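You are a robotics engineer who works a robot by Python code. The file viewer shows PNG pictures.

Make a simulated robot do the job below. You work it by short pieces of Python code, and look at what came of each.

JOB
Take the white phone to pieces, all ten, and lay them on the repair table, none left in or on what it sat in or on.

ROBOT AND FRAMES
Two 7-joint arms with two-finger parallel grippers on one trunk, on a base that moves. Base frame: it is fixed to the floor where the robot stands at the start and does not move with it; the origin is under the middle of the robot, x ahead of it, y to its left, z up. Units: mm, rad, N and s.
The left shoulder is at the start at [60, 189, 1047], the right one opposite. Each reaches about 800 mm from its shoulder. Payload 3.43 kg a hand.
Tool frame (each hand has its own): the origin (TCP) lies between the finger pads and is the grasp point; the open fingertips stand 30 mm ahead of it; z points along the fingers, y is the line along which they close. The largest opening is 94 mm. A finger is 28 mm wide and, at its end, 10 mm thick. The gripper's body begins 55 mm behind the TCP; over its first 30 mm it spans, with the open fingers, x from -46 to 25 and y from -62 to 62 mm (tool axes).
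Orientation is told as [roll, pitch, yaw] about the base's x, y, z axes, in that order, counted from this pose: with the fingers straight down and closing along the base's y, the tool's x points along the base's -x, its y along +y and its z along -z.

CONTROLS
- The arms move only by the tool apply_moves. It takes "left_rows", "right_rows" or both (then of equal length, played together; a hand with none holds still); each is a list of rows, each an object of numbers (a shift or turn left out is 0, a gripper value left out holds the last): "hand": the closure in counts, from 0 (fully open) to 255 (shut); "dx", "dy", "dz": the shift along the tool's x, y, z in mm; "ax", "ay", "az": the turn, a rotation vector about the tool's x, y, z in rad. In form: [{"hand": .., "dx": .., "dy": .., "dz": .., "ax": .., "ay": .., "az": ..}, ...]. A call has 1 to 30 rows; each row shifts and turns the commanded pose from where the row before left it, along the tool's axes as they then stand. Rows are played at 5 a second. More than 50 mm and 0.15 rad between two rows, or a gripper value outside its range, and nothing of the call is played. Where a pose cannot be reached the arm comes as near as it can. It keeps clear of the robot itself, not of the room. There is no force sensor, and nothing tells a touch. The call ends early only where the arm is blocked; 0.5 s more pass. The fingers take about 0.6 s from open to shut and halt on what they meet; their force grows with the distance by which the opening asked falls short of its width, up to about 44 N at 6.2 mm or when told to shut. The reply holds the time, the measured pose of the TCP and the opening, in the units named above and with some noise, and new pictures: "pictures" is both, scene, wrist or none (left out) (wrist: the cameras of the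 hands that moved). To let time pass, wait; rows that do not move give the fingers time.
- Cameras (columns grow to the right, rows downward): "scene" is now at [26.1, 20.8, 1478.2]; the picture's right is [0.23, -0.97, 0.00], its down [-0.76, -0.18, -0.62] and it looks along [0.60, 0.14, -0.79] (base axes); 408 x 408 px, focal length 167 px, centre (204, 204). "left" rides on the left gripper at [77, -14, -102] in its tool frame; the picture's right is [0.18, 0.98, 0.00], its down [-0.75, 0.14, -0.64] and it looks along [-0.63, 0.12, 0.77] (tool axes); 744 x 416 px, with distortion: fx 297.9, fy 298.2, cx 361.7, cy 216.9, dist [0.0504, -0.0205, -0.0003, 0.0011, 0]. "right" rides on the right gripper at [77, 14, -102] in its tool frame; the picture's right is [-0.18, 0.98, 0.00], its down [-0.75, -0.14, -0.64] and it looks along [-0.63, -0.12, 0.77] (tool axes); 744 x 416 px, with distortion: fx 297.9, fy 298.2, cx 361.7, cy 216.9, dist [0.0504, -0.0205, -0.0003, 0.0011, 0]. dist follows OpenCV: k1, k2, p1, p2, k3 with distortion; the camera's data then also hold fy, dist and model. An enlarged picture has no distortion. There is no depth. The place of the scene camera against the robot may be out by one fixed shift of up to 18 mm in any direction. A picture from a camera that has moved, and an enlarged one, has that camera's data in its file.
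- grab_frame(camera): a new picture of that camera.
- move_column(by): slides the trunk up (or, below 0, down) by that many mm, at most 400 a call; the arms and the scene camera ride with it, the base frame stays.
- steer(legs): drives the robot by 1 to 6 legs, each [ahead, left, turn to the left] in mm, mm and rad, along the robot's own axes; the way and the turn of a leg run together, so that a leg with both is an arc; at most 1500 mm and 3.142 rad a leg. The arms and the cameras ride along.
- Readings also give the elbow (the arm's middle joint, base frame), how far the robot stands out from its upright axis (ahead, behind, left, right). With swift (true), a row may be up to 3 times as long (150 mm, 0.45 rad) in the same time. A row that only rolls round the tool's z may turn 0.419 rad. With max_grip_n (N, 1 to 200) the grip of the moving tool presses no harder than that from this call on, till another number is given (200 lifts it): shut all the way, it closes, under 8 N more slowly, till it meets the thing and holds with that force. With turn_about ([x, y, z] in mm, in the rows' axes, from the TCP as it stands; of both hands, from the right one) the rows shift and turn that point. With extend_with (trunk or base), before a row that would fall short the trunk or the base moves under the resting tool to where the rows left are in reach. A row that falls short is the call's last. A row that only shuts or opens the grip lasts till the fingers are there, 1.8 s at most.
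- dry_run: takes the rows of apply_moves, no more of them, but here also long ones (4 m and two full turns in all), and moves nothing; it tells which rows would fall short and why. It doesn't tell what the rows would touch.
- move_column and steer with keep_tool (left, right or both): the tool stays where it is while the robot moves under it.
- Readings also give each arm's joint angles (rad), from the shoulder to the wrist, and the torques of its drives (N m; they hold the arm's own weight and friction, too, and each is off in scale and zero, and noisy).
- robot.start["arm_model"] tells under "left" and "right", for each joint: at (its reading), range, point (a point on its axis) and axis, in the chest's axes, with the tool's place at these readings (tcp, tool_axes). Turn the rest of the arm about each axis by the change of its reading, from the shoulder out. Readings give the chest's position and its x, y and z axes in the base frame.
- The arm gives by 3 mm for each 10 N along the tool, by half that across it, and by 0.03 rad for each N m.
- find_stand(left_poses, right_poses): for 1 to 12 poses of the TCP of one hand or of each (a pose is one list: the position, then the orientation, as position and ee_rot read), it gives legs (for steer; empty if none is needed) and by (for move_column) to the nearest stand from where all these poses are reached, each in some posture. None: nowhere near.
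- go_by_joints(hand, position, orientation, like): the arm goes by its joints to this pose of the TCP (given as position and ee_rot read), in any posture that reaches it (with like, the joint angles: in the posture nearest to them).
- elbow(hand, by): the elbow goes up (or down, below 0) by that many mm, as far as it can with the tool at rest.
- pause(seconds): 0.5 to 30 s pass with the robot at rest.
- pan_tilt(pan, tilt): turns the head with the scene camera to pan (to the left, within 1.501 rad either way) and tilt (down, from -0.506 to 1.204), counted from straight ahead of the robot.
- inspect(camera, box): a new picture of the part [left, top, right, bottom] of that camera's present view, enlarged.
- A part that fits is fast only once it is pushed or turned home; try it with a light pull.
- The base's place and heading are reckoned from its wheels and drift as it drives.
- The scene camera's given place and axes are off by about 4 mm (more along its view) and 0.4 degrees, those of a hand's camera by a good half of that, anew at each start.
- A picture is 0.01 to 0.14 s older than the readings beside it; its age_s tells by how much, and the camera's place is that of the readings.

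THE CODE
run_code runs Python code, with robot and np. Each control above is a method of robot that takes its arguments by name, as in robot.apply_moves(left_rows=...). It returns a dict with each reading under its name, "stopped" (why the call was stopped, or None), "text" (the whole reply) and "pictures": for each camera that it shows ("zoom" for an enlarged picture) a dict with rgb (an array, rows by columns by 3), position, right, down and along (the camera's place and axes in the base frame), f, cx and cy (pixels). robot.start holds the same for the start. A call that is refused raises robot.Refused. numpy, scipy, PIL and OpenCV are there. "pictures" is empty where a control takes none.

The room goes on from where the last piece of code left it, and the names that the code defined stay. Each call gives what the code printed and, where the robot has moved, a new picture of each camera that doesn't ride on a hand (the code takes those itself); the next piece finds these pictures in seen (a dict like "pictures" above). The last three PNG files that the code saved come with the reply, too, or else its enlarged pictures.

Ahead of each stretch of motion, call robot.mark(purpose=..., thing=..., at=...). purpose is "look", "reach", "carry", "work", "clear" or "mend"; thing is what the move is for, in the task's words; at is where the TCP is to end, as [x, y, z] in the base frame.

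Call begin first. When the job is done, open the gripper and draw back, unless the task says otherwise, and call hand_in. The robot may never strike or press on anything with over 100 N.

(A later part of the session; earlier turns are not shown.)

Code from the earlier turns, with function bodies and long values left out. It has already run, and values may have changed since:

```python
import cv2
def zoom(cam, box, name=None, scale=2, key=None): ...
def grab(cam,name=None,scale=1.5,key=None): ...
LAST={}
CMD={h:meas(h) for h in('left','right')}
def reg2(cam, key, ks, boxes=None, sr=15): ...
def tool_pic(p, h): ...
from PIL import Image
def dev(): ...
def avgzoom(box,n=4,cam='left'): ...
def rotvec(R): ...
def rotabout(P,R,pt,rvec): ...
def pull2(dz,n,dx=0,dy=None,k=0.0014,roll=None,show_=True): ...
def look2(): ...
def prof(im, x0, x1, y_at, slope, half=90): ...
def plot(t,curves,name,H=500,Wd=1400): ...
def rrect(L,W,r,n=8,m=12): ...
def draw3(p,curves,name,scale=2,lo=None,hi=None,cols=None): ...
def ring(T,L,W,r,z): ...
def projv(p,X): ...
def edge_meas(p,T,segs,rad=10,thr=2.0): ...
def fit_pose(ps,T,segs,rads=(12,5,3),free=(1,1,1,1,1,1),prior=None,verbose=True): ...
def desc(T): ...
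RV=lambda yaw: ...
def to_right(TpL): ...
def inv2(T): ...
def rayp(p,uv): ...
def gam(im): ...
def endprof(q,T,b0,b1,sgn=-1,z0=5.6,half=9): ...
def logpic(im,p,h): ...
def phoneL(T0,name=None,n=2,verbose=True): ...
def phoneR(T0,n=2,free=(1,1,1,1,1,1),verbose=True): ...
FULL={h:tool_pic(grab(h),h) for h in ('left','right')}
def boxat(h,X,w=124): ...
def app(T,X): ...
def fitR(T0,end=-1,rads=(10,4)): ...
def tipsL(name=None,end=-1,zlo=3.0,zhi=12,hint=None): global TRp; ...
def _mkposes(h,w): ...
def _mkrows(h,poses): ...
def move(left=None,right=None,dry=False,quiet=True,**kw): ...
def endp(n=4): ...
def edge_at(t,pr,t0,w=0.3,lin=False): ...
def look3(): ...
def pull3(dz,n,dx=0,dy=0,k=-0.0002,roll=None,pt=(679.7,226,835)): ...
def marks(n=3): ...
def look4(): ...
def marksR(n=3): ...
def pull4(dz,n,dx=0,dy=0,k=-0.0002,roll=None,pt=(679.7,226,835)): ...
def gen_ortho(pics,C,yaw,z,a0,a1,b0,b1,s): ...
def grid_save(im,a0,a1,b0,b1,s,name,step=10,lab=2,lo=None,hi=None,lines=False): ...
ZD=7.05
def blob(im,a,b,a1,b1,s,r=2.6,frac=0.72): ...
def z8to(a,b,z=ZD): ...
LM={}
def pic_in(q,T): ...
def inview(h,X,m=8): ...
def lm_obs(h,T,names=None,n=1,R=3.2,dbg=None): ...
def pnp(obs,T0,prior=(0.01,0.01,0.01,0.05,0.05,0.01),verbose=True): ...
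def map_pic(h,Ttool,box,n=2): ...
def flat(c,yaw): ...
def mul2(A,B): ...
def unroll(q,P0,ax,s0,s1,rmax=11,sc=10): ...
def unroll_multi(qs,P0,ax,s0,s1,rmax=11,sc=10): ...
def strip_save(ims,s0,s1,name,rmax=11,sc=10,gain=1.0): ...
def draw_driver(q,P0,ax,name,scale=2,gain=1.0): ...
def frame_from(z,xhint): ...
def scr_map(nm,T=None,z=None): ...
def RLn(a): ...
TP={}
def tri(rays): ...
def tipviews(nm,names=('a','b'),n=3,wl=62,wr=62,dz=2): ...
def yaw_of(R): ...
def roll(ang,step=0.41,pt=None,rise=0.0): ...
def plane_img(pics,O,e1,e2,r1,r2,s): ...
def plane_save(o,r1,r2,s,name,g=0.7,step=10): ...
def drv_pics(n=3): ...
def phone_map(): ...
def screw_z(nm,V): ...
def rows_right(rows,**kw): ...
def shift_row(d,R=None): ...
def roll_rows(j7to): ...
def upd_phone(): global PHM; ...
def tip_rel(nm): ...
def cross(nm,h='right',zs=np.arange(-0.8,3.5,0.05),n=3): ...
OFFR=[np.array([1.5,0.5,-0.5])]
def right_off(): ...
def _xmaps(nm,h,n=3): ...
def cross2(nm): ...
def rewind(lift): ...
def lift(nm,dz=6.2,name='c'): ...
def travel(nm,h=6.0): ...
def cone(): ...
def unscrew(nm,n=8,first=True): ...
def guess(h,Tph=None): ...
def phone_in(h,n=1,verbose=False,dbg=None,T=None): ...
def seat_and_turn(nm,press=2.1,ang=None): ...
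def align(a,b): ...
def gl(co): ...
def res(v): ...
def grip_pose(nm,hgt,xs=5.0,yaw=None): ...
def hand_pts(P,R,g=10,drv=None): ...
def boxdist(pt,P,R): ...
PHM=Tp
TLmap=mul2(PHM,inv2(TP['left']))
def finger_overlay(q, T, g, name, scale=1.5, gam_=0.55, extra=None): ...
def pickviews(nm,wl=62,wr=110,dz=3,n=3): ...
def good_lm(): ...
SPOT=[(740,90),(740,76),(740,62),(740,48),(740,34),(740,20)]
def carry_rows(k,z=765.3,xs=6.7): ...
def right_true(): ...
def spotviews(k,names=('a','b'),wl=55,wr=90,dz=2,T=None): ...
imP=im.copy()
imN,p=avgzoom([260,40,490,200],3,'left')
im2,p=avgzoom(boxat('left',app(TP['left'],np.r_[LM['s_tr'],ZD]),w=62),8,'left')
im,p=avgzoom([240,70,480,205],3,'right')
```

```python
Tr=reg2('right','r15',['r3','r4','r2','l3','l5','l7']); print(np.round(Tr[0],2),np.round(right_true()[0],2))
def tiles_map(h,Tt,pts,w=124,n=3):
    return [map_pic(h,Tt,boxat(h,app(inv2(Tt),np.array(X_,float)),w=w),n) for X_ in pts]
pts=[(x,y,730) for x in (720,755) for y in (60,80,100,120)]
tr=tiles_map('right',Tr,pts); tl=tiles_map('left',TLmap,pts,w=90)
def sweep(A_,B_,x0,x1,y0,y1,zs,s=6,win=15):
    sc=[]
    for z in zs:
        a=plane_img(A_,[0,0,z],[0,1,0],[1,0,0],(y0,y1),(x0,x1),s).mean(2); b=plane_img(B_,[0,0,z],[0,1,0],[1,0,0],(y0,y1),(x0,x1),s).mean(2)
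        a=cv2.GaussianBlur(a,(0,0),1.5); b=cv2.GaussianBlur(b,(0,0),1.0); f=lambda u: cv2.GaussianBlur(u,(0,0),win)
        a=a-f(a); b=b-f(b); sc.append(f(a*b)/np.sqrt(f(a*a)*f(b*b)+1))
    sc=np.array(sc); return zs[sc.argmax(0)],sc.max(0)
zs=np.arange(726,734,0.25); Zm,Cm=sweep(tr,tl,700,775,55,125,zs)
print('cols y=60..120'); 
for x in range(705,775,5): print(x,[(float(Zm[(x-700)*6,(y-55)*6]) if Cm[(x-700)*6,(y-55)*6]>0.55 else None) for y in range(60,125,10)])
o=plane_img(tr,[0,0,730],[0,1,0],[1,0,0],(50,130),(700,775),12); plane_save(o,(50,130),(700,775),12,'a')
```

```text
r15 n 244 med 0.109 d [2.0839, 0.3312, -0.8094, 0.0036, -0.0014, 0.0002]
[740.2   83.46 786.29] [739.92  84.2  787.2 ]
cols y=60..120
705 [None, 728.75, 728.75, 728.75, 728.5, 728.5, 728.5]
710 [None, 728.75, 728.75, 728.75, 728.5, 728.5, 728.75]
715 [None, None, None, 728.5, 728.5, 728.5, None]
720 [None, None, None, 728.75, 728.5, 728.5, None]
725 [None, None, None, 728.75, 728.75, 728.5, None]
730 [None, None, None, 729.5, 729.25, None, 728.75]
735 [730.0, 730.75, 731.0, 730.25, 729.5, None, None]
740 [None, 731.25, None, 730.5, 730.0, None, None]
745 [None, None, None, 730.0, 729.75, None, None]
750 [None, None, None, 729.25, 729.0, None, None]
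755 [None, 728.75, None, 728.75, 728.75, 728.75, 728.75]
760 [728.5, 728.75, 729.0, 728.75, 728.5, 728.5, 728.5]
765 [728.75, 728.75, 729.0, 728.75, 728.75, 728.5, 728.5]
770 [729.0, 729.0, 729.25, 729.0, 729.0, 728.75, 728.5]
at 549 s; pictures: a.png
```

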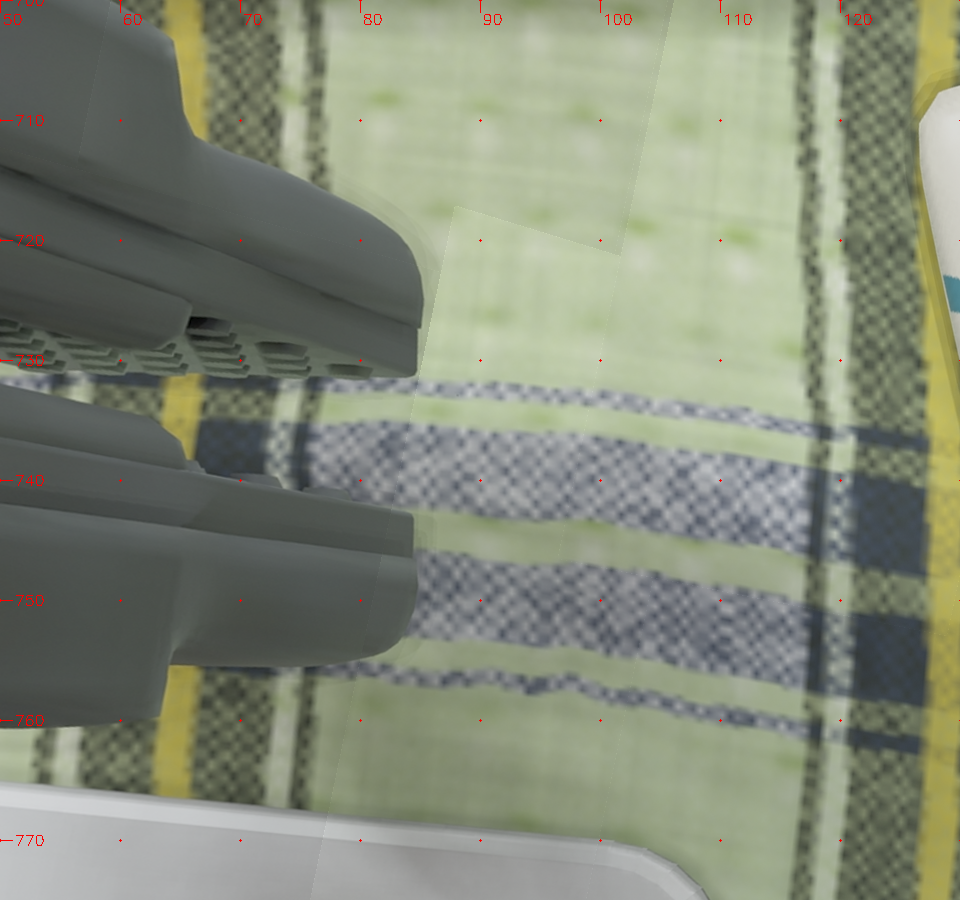

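```python
imN,p=avgzoom([260,40,490,200],12,'left'); qn=pic_in(tool_pic(p,'left'),inv2(TLmap))
print(np.round(projv(qn,np.array([[740,90,730.5],[740,70,731],[730,90,730]])),1))
x0,x1,y0,y1=10,150,130,240
A_=imP[y0:y1,x0:x1].mean(2).astype(np.float32); B_=imN[y0:y1,x0:x1].mean(2).astype(np.float32)
Mw=np.eye(2,3,dtype=np.float32); sub=(slice(190,300),slice(100,230))
cc,Mw=cv2.findTransformECC(imP.mean(2)[sub].astype(np.float32),imN.mean(2)[sub].astype(np.float32),Mw,cv2.MOTION_TRANSLATION); print(cc,Mw[:,2])
Bn=cv2.warpAffine(imN,Mw,(744,417),flags=cv2.INTER_CUBIC|cv2.WARP_INVERSE_MAP)
la=np.log(imP[y0:y1,x0:x1]+10); lb=np.log(Bn[y0:y1,x0:x1]+10); df=(lb-la).mean(2); df=df-cv2.GaussianBlur(df,(0,0),6)
up=lambda u: cv2.resize(np.clip(u,0,255).astype(np.uint8),None,fx=5,fy=5,interpolation=cv2.INTER_CUBIC)
Image.fromarray(np.hstack([up(imP[y0:y1,x0:x1]),up(Bn[y0:y1,x0:x1])])).save('a.png'); Image.fromarray(up(128+df*600)).save('b.png')
q=map_pic('right',Tr,boxat('right',app(inv2(Tr),np.array([740,88,730.5])),w=60),10); Image.fromarray(np.clip(255*(q['rgb']/255)**0.8,0,255).astype(np.uint8)).resize((1488,834),Image.BICUBIC).save('c.png')
```

```text
[[ 88.  194.9]
 [102.4 157.4]
 [121.  202.2]]
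0.9253230813548337 [ 0.529 -0.324]
at 549 s; pictures: a.png, b.png, c.png
```

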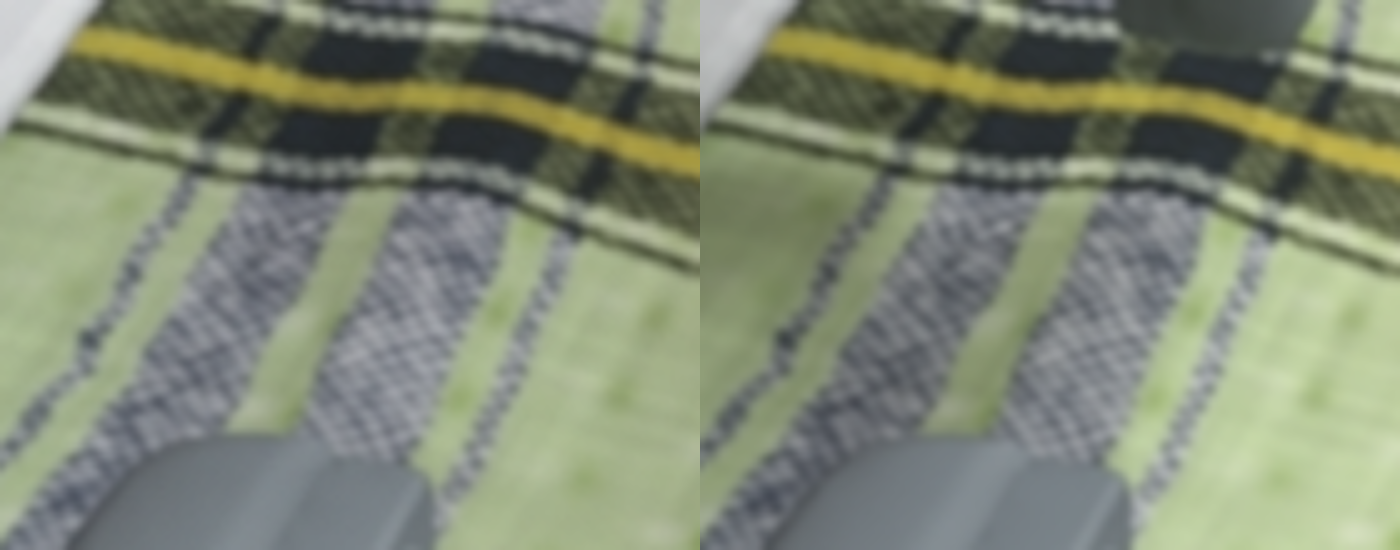

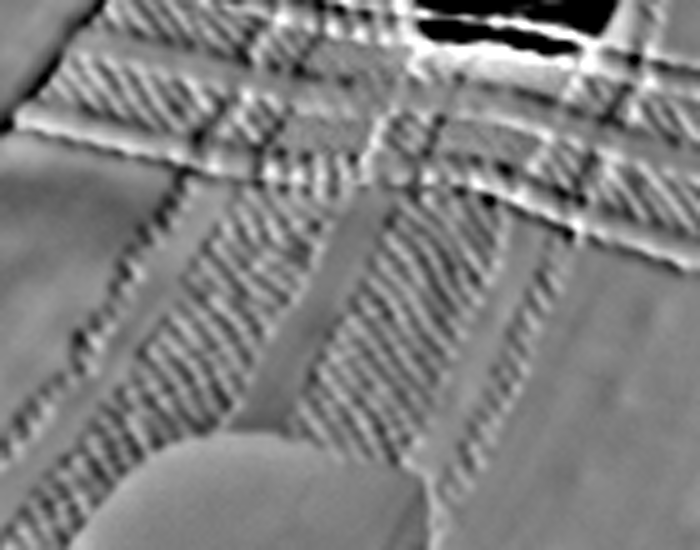

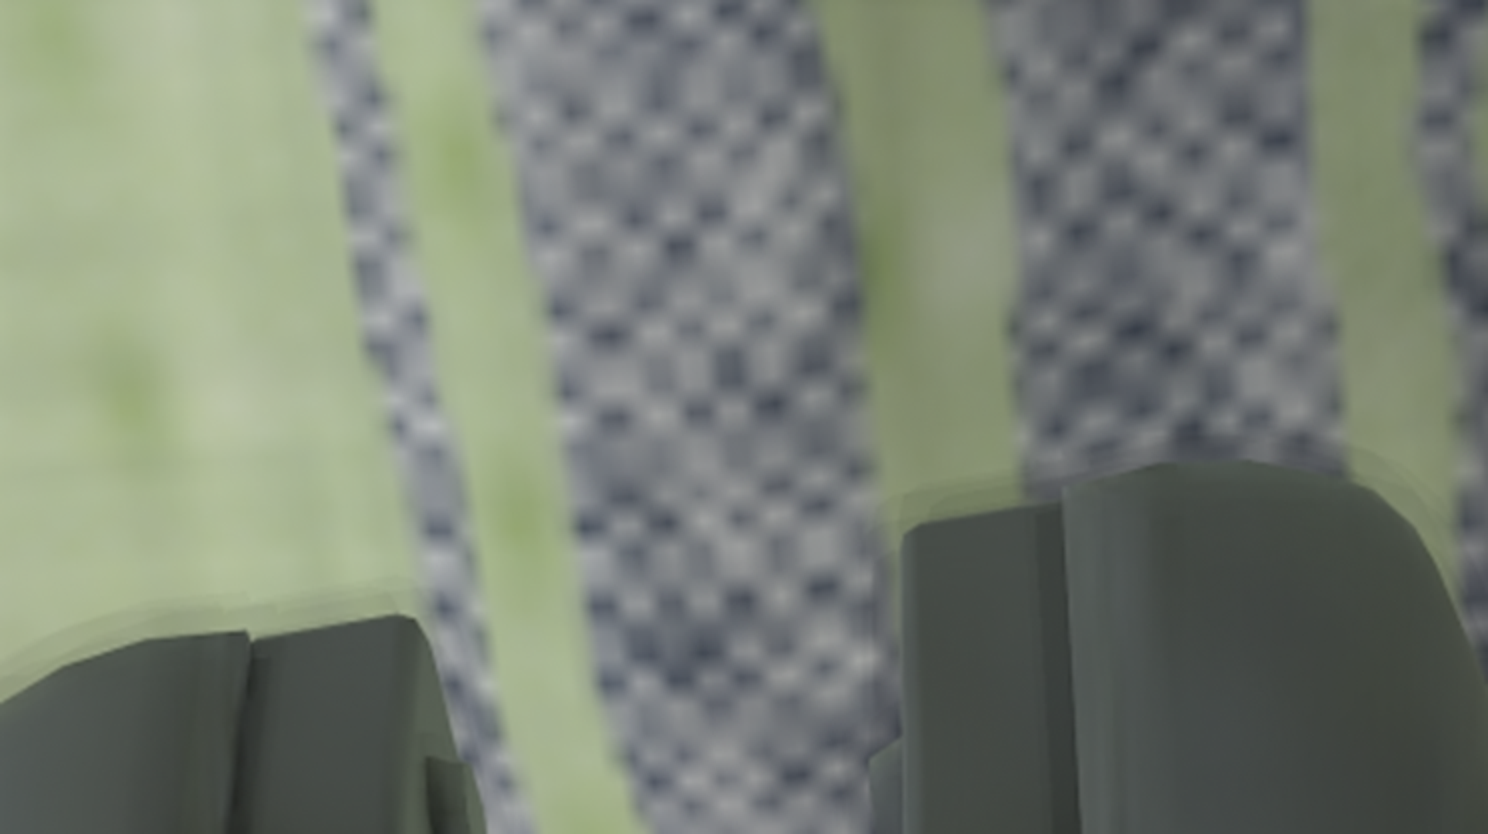

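```python
ptsL=[(x,y,729) for x in range(570,860,40) for y in range(-30,200,40)]
def cover_tiles(h,Tt,w=124,n=2):
    out=[]
    hh=int(w*417/744)
    for y in range(0,300,hh-6):
        for x in range(0,744-w+1,w-10):
            box=[x,y,x+w,y+hh]; o,d=rayp(pic_in(tool_pic(FULL[h],h) if False else FULL[h],inv2(Tt)),(x+w/2,y+hh/2))
            if d[2]>=0: continue
            X_=o+d*(729-o[2])/d[2]
            if 520<X_[0]<920 and -90<X_[1]<330: out.append(map_pic(h,Tt,box,n))
    return out
TLt=cover_tiles('left',TLmap); TRt=cover_tiles('right',Tr); print(len(TLt),len(TRt))
def ortho_save(tl,name,x0,x1,y0,y1,s,z=728.7,g=0.7):
    o=plane_img(tl,[0,0,z],[0,-1,0],[-1,0,0],(-y1,-y0),(-x1,-x0),s); plane_save(o,(-y1,-y0),(-x1,-x0),s,name,g=g,step=20); return o
_=ortho_save(TLt,'a',545,720,-40,190,6); _=ortho_save(TRt,'b',545,720,-40,190,6); _=ortho_save(TRt,'c',700,875,-40,190,6)
```

```text
20 28
at 549 s; pictures: a.png, b.png, c.png
```

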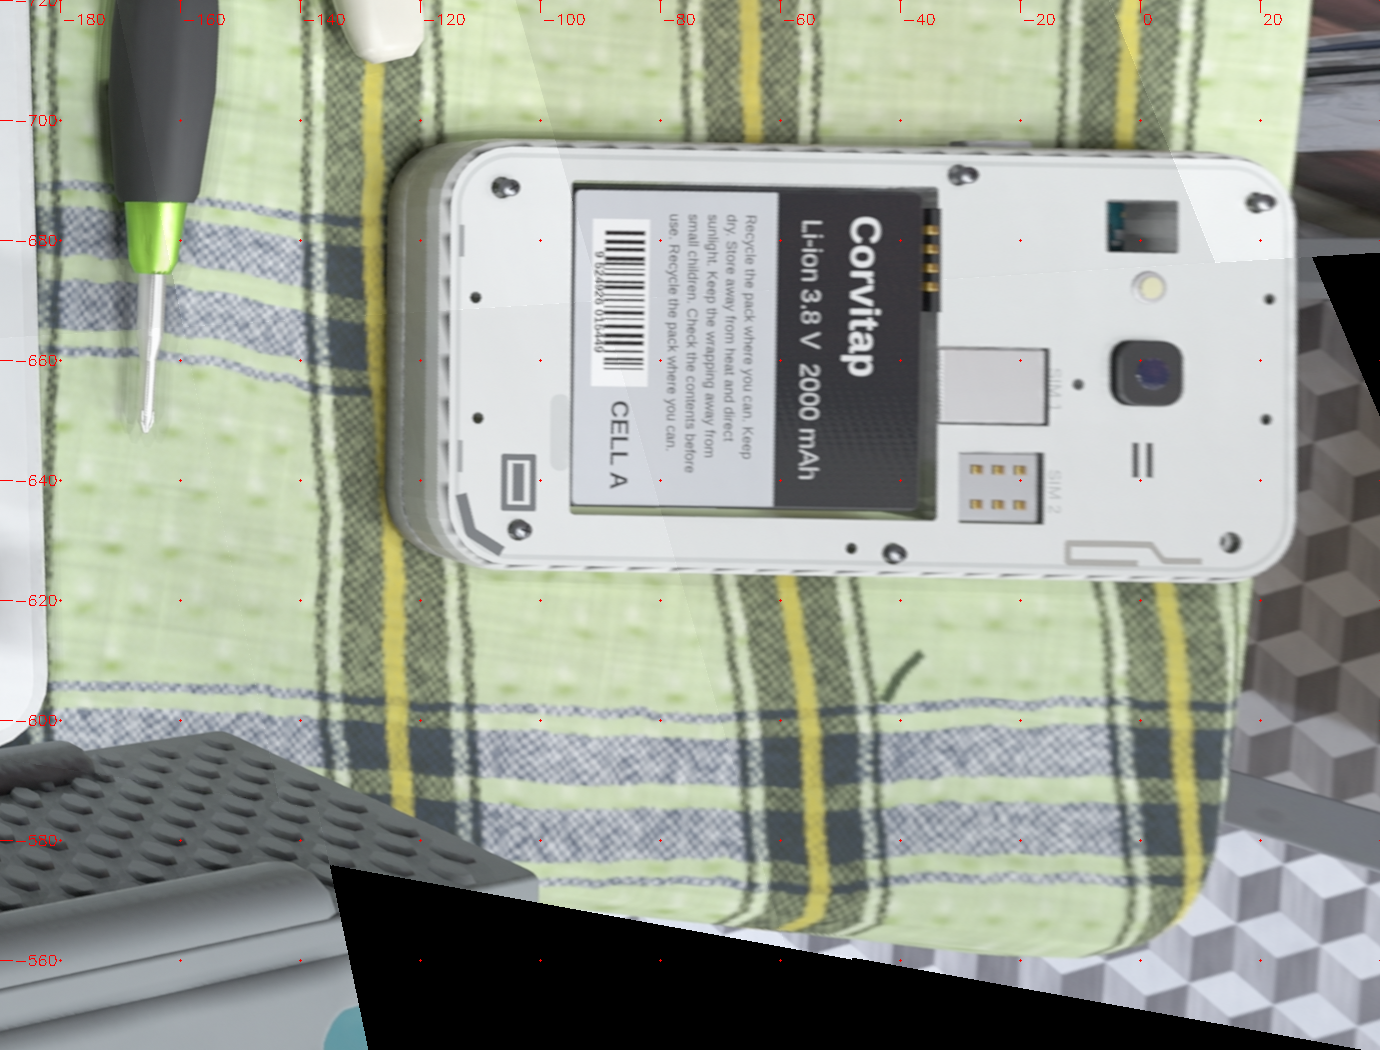

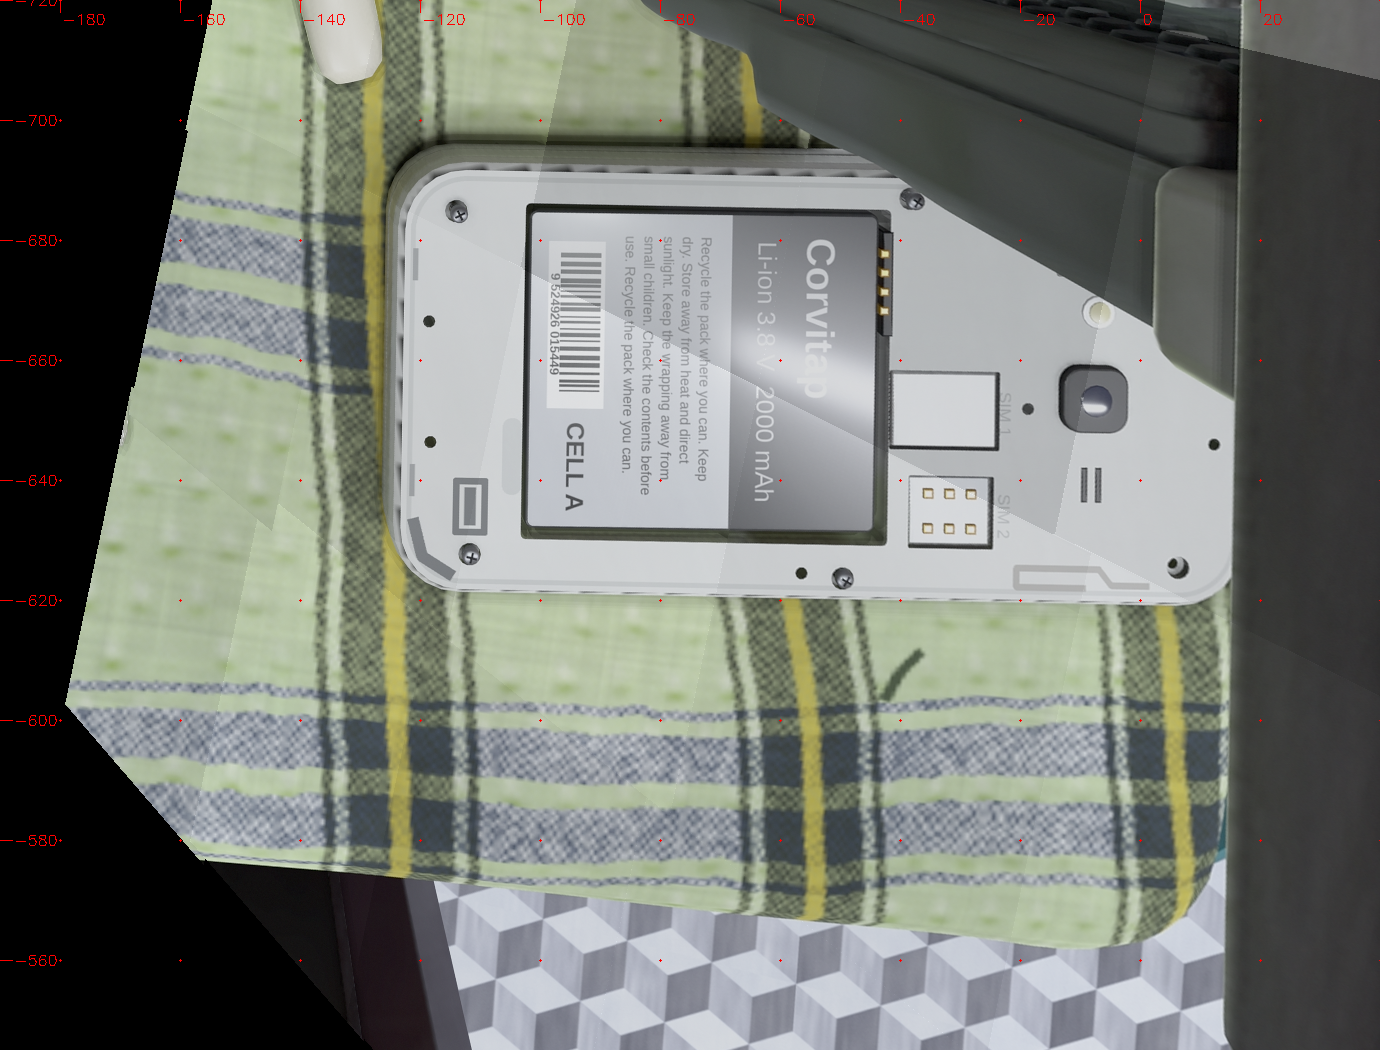

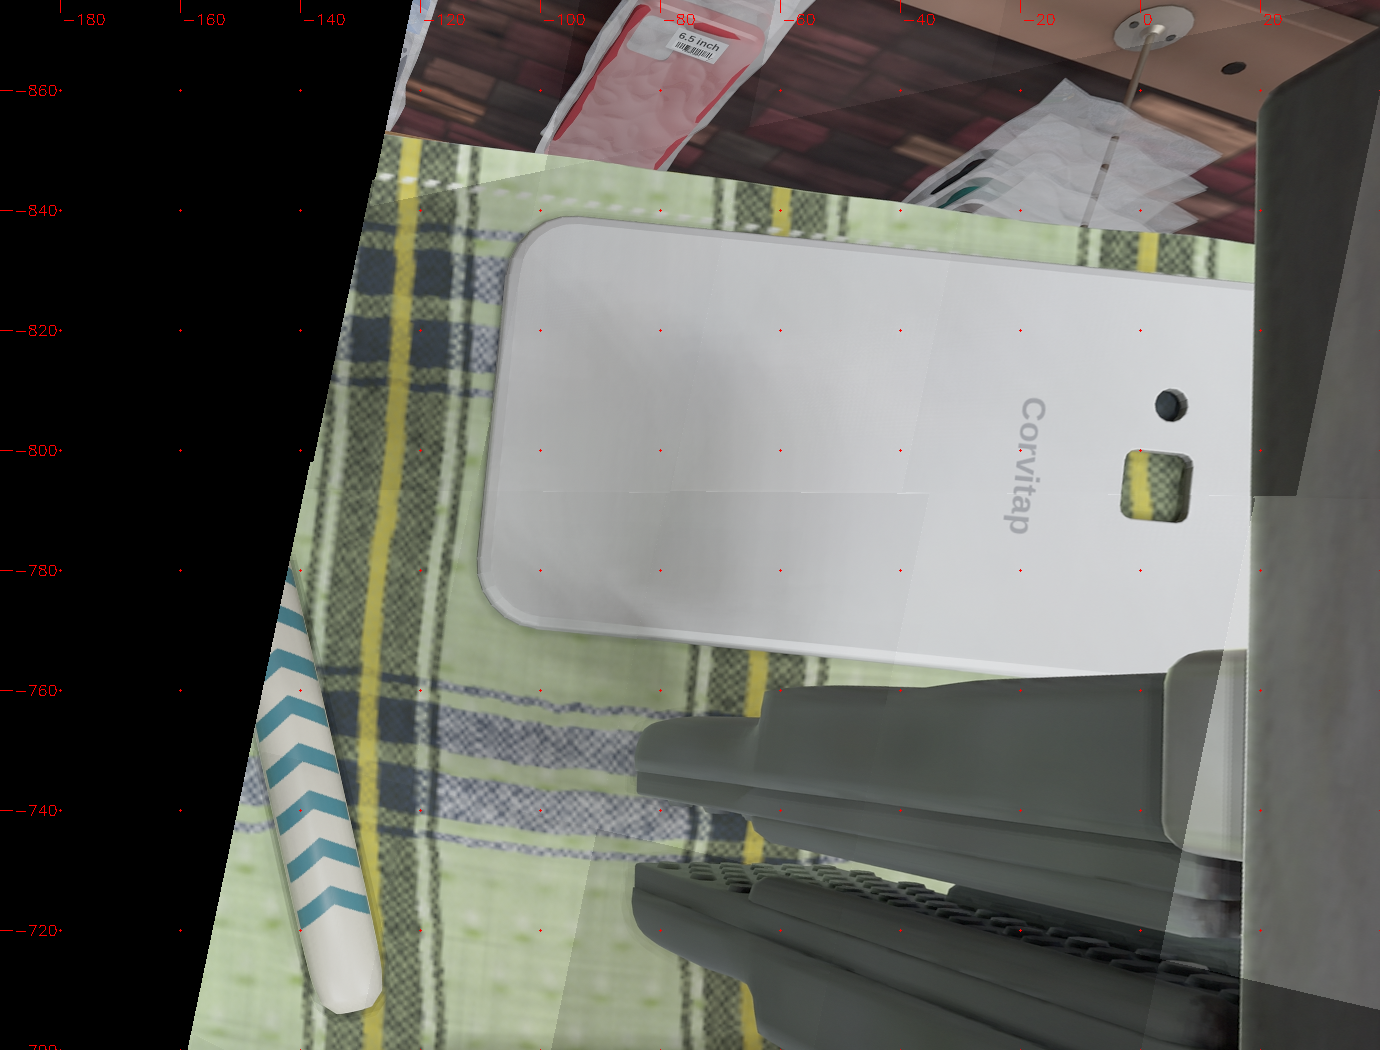

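```python
R=CMD['right'][1]; Ps=np.array([739.0,83.0,759.8])
robot.mark(purpose='mend',thing='first screw: sweep it out of the cloth fold',at=[719.5,83,759.8])
r=move(right=[dict(p=Ps+[0,0,6],gap=18,n=2),dict(p=Ps,n=2)]); print(dev(),LAST['right_finger_gap'])
Tr=reg2('right','r16',['r3','r4','r2','l3','l5','l7']); print(np.round(Tr[0],2),'tip z',round(app(Tr,[0,0,32.5])[2],2))
Vs=spotviews(0,T=Tr,wl=70,wr=130)
```

```text
{'left': array([-0.1, -0.6, -1.8]), 'right': array([-0.3, -0.8,  1.6])} 18.1
r16 n 182 med 0.102 d [1.9609, 0.8768, -0.0693, 0.0015, 0.0003, 0.0014]
[739.72  82.68 761.14] tip z 728.64
at 550 s; pictures: scene, a.png, b.png
```

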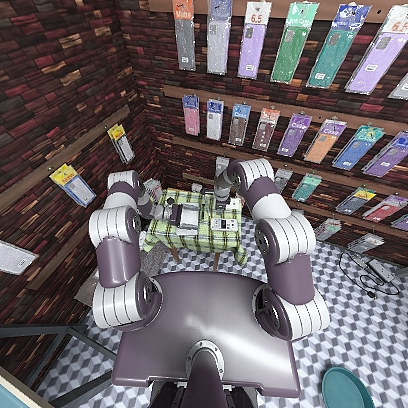

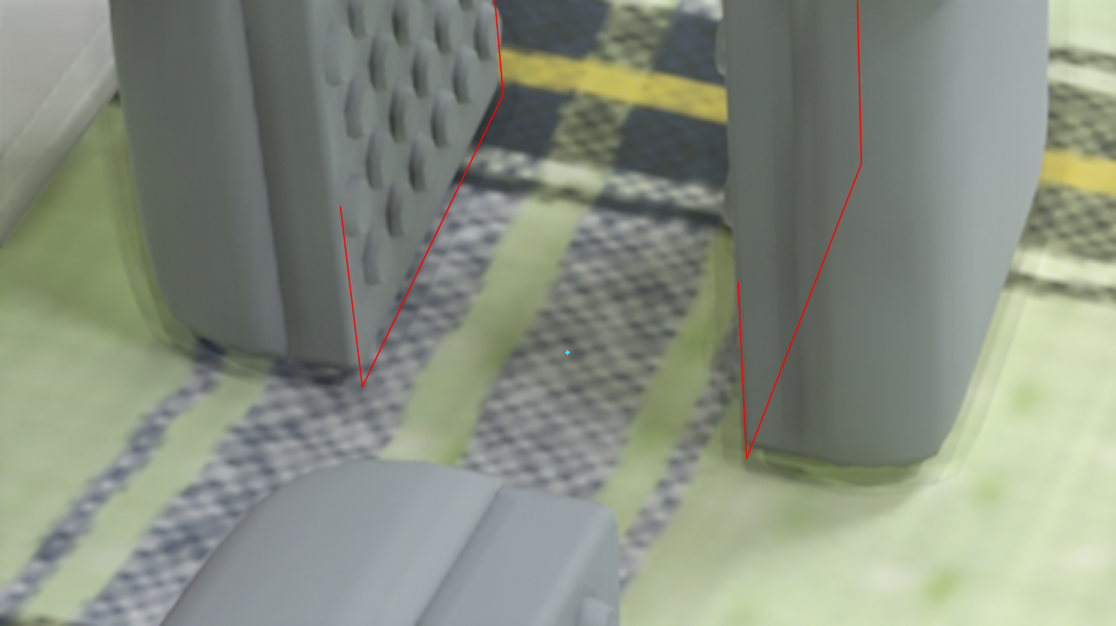

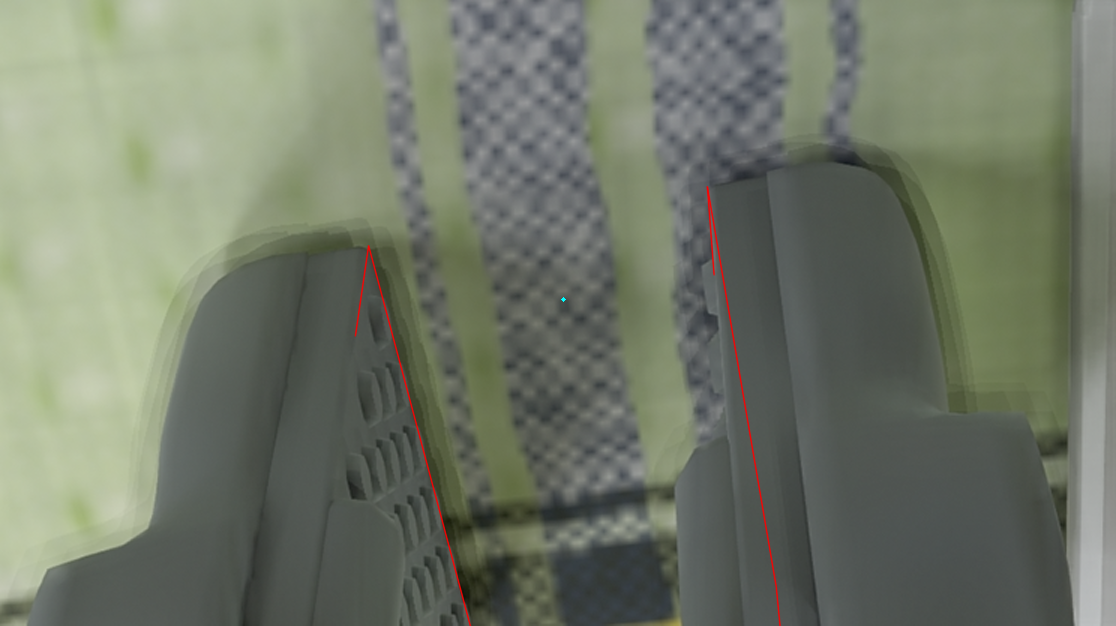

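```python
r=move(right=[dict(d=[-19.5,0,0],n=6)]); print(dev(),LAST['right_finger_gap'])
SPOT0=SPOT[0]; SPOT[0]=(724,86)
T_=(Tr[0]+[-19.5,0,0],Tr[1]); Vs=spotviews(0,T=T_,wl=70,wr=130)
```

```text
{'left': array([-0.1, -0.6, -1.8]), 'right': array([ 1.2, -0.8,  3. ])} 17.6
at 552 s; pictures: scene, a.png, b.png
```

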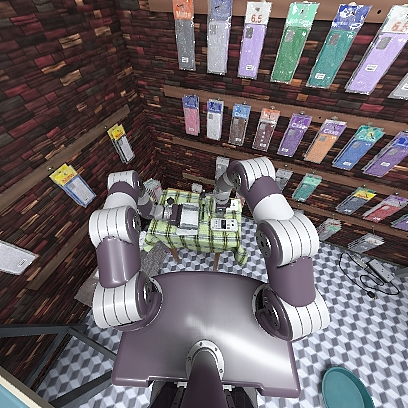

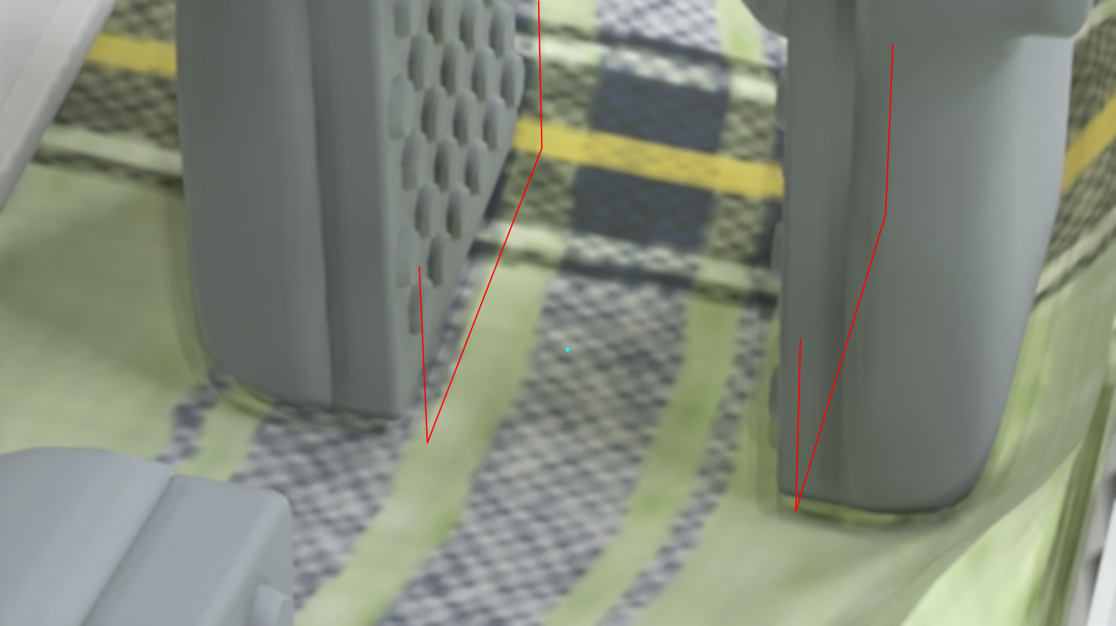

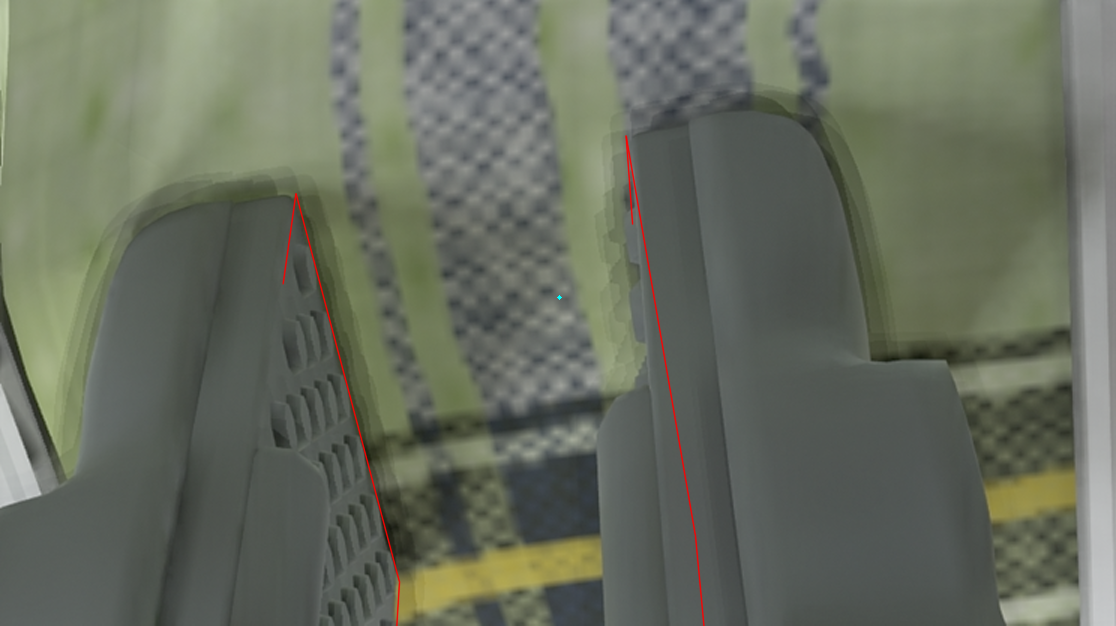

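```python
pl=grab('left','a',1.5); pr=grab('right','b',1.5); z=zoom('scene',[150,170,260,250],'c',2.5)
```

```text
at 552 s; pictures: a.png, b.png, c.png
```

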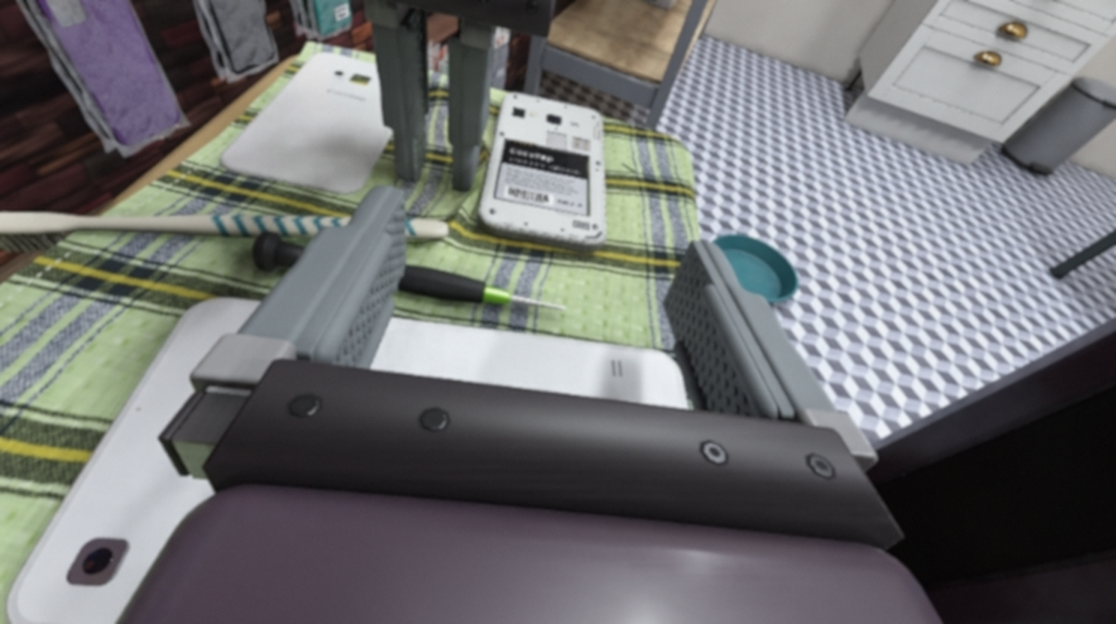

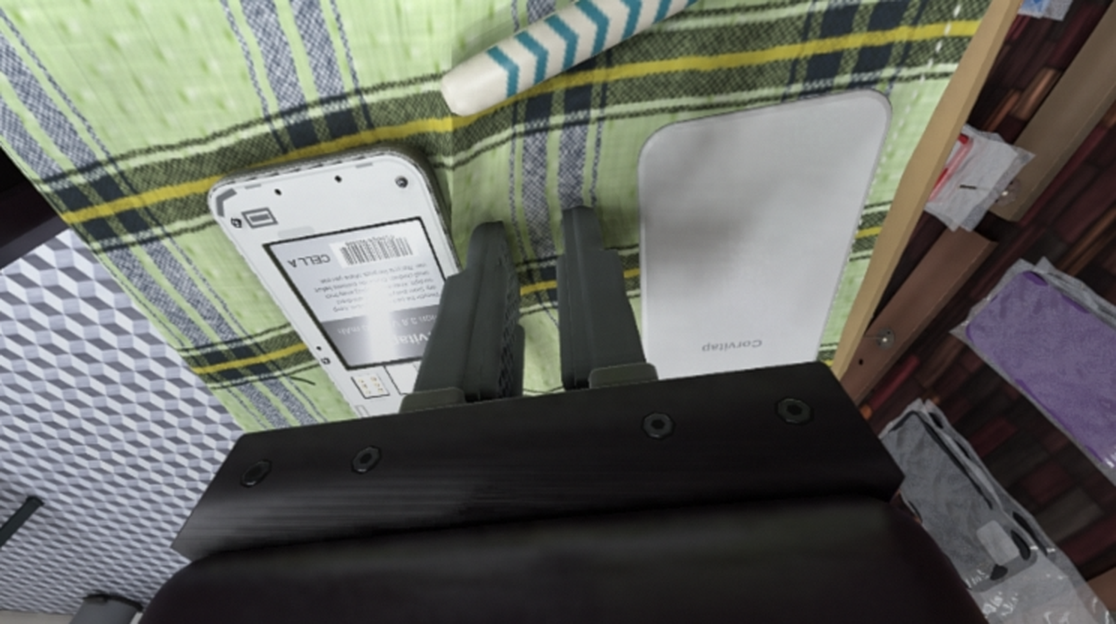

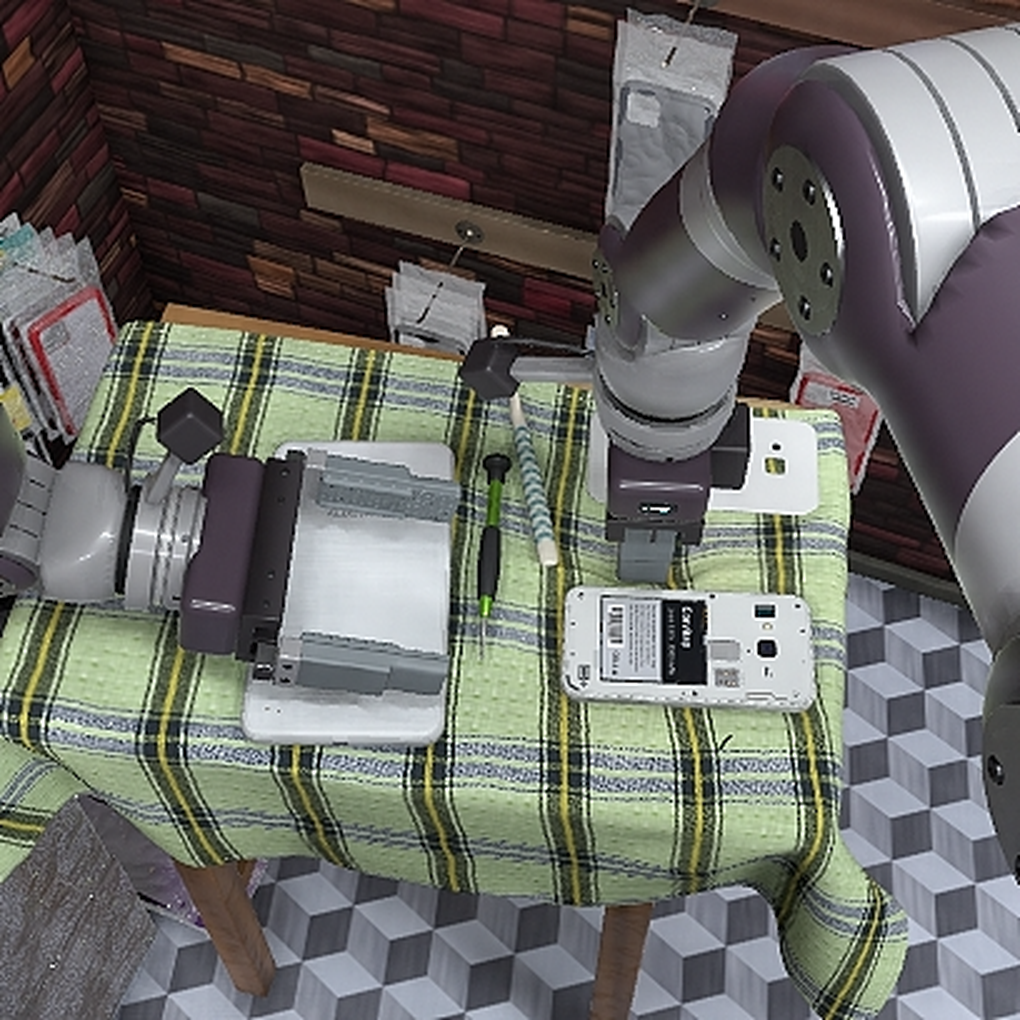

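```python
robot.mark(purpose='mend',thing='tablecloth: slide it back flat',at=[739.5,83,759.8])
r=move(right=[dict(d=[20,0,0],n=7)]); print(dev(),LAST['right_finger_gap'])
pl=grab('left','a',1.5); pr=grab('right','b',1.5); z=zoom('scene',[150,170,260,250],'c',2.5)
```

```text
{'left': array([-0.2, -0.7, -1.8]), 'right': array([ 0.2, -1.2,  1.8])} 17.6
at 554 s; pictures: scene, a.png, b.png, c.png
```

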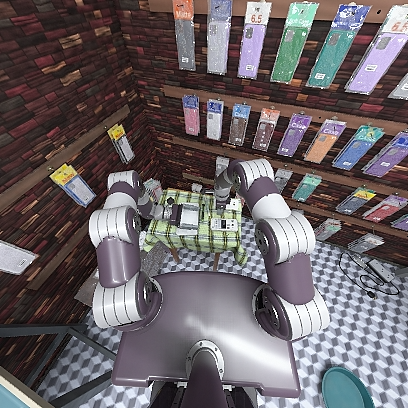

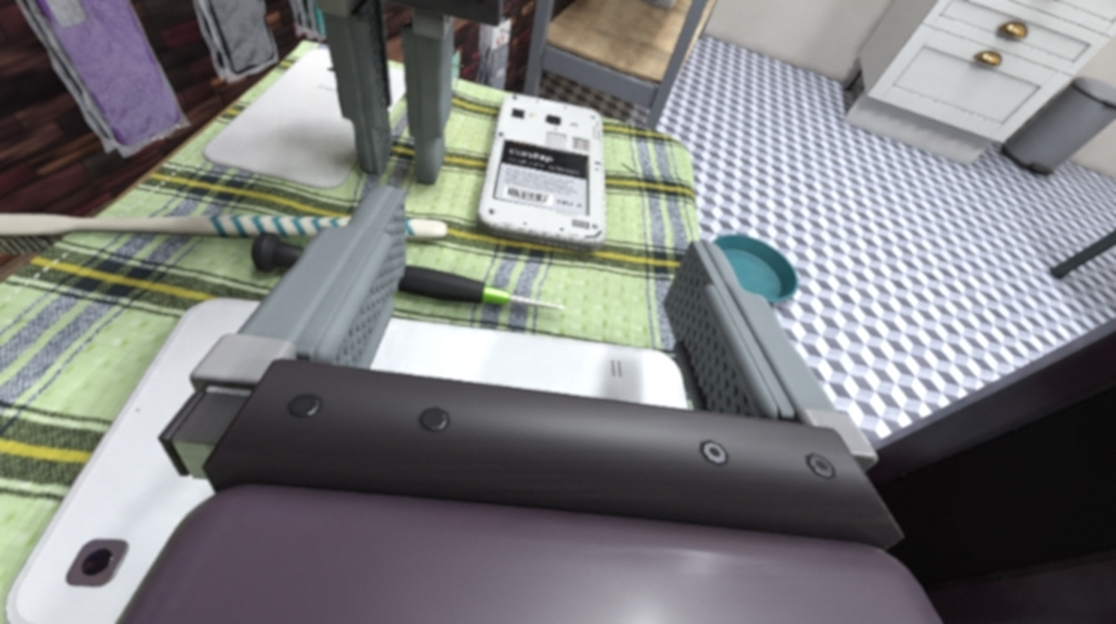

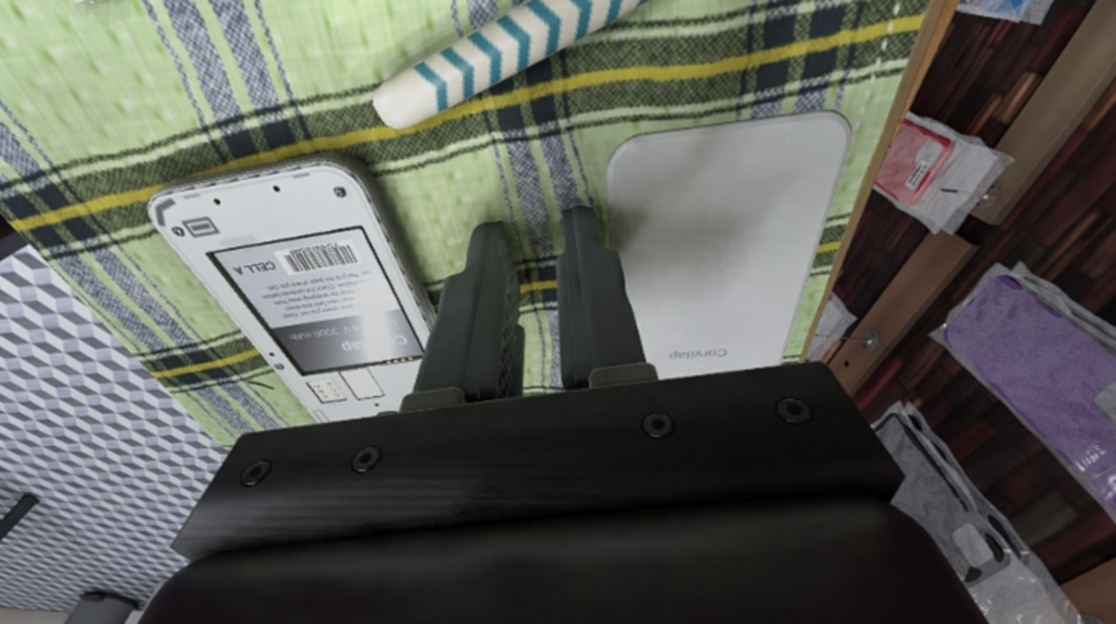

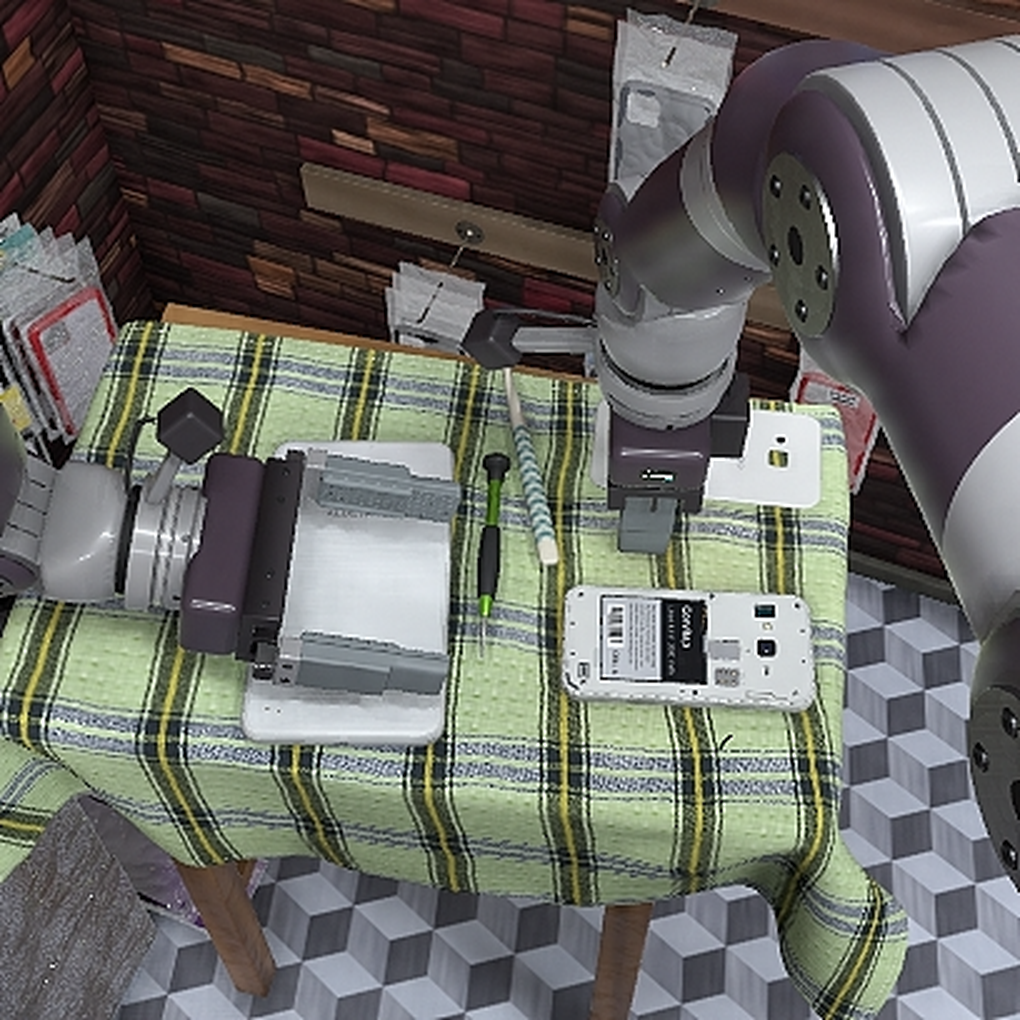

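```python
upd_phone(); print(np.round(PHM[0],2),np.round(rotvec(PHM[1]),4))
OFFR[0]=np.array([0.6,-0.8,1.0])
Ph2,Rh2=grip_pose('s_tl',14,xs=11)
robot.mark(purpose='reach',thing='screw (far top)',at=[float(v) for v in Ph2])
r=move(right=[dict(d=[0,0,8],n=1),dict(p=[728,62,785],n=1,gap=9),dict(p=Ph2,R=Rh2,n=3)]); print(dev(),LAST['right_finger_gap'])
upd_phone(); phone_in('right',verbose=True); Tr=mul2(PHM,inv2(TP['right'])); print(right_off())
TLt=cover_tiles('left',TLmap); TRt=cover_tiles('right',Tr); print(len(TLt),len(TRt))
_=ortho_save(TLt,'a',680,855,-50,180,6); _=ortho_save(TRt,'b',600,800,-60,100,6.5)
z=zoom('scene',[215,195,255,235],'c',2.5)
```

```text
[660.32  58.11 729.84] [-0.012  0.006 -1.589]
{'left': array([ 0.2, -0.8, -2. ]), 'right': array([-0.09, -1.03,  0.69])} 9.2
pnp {'s_tr': 0.5, 'h1': 0.2, 'h2': 0.7}
(array([-0.082, -2.134, -0.544]), array([ 0.004,  0.004, -0.003]))
20 20
at 555 s; pictures: scene, a.png, b.png, c.png
```

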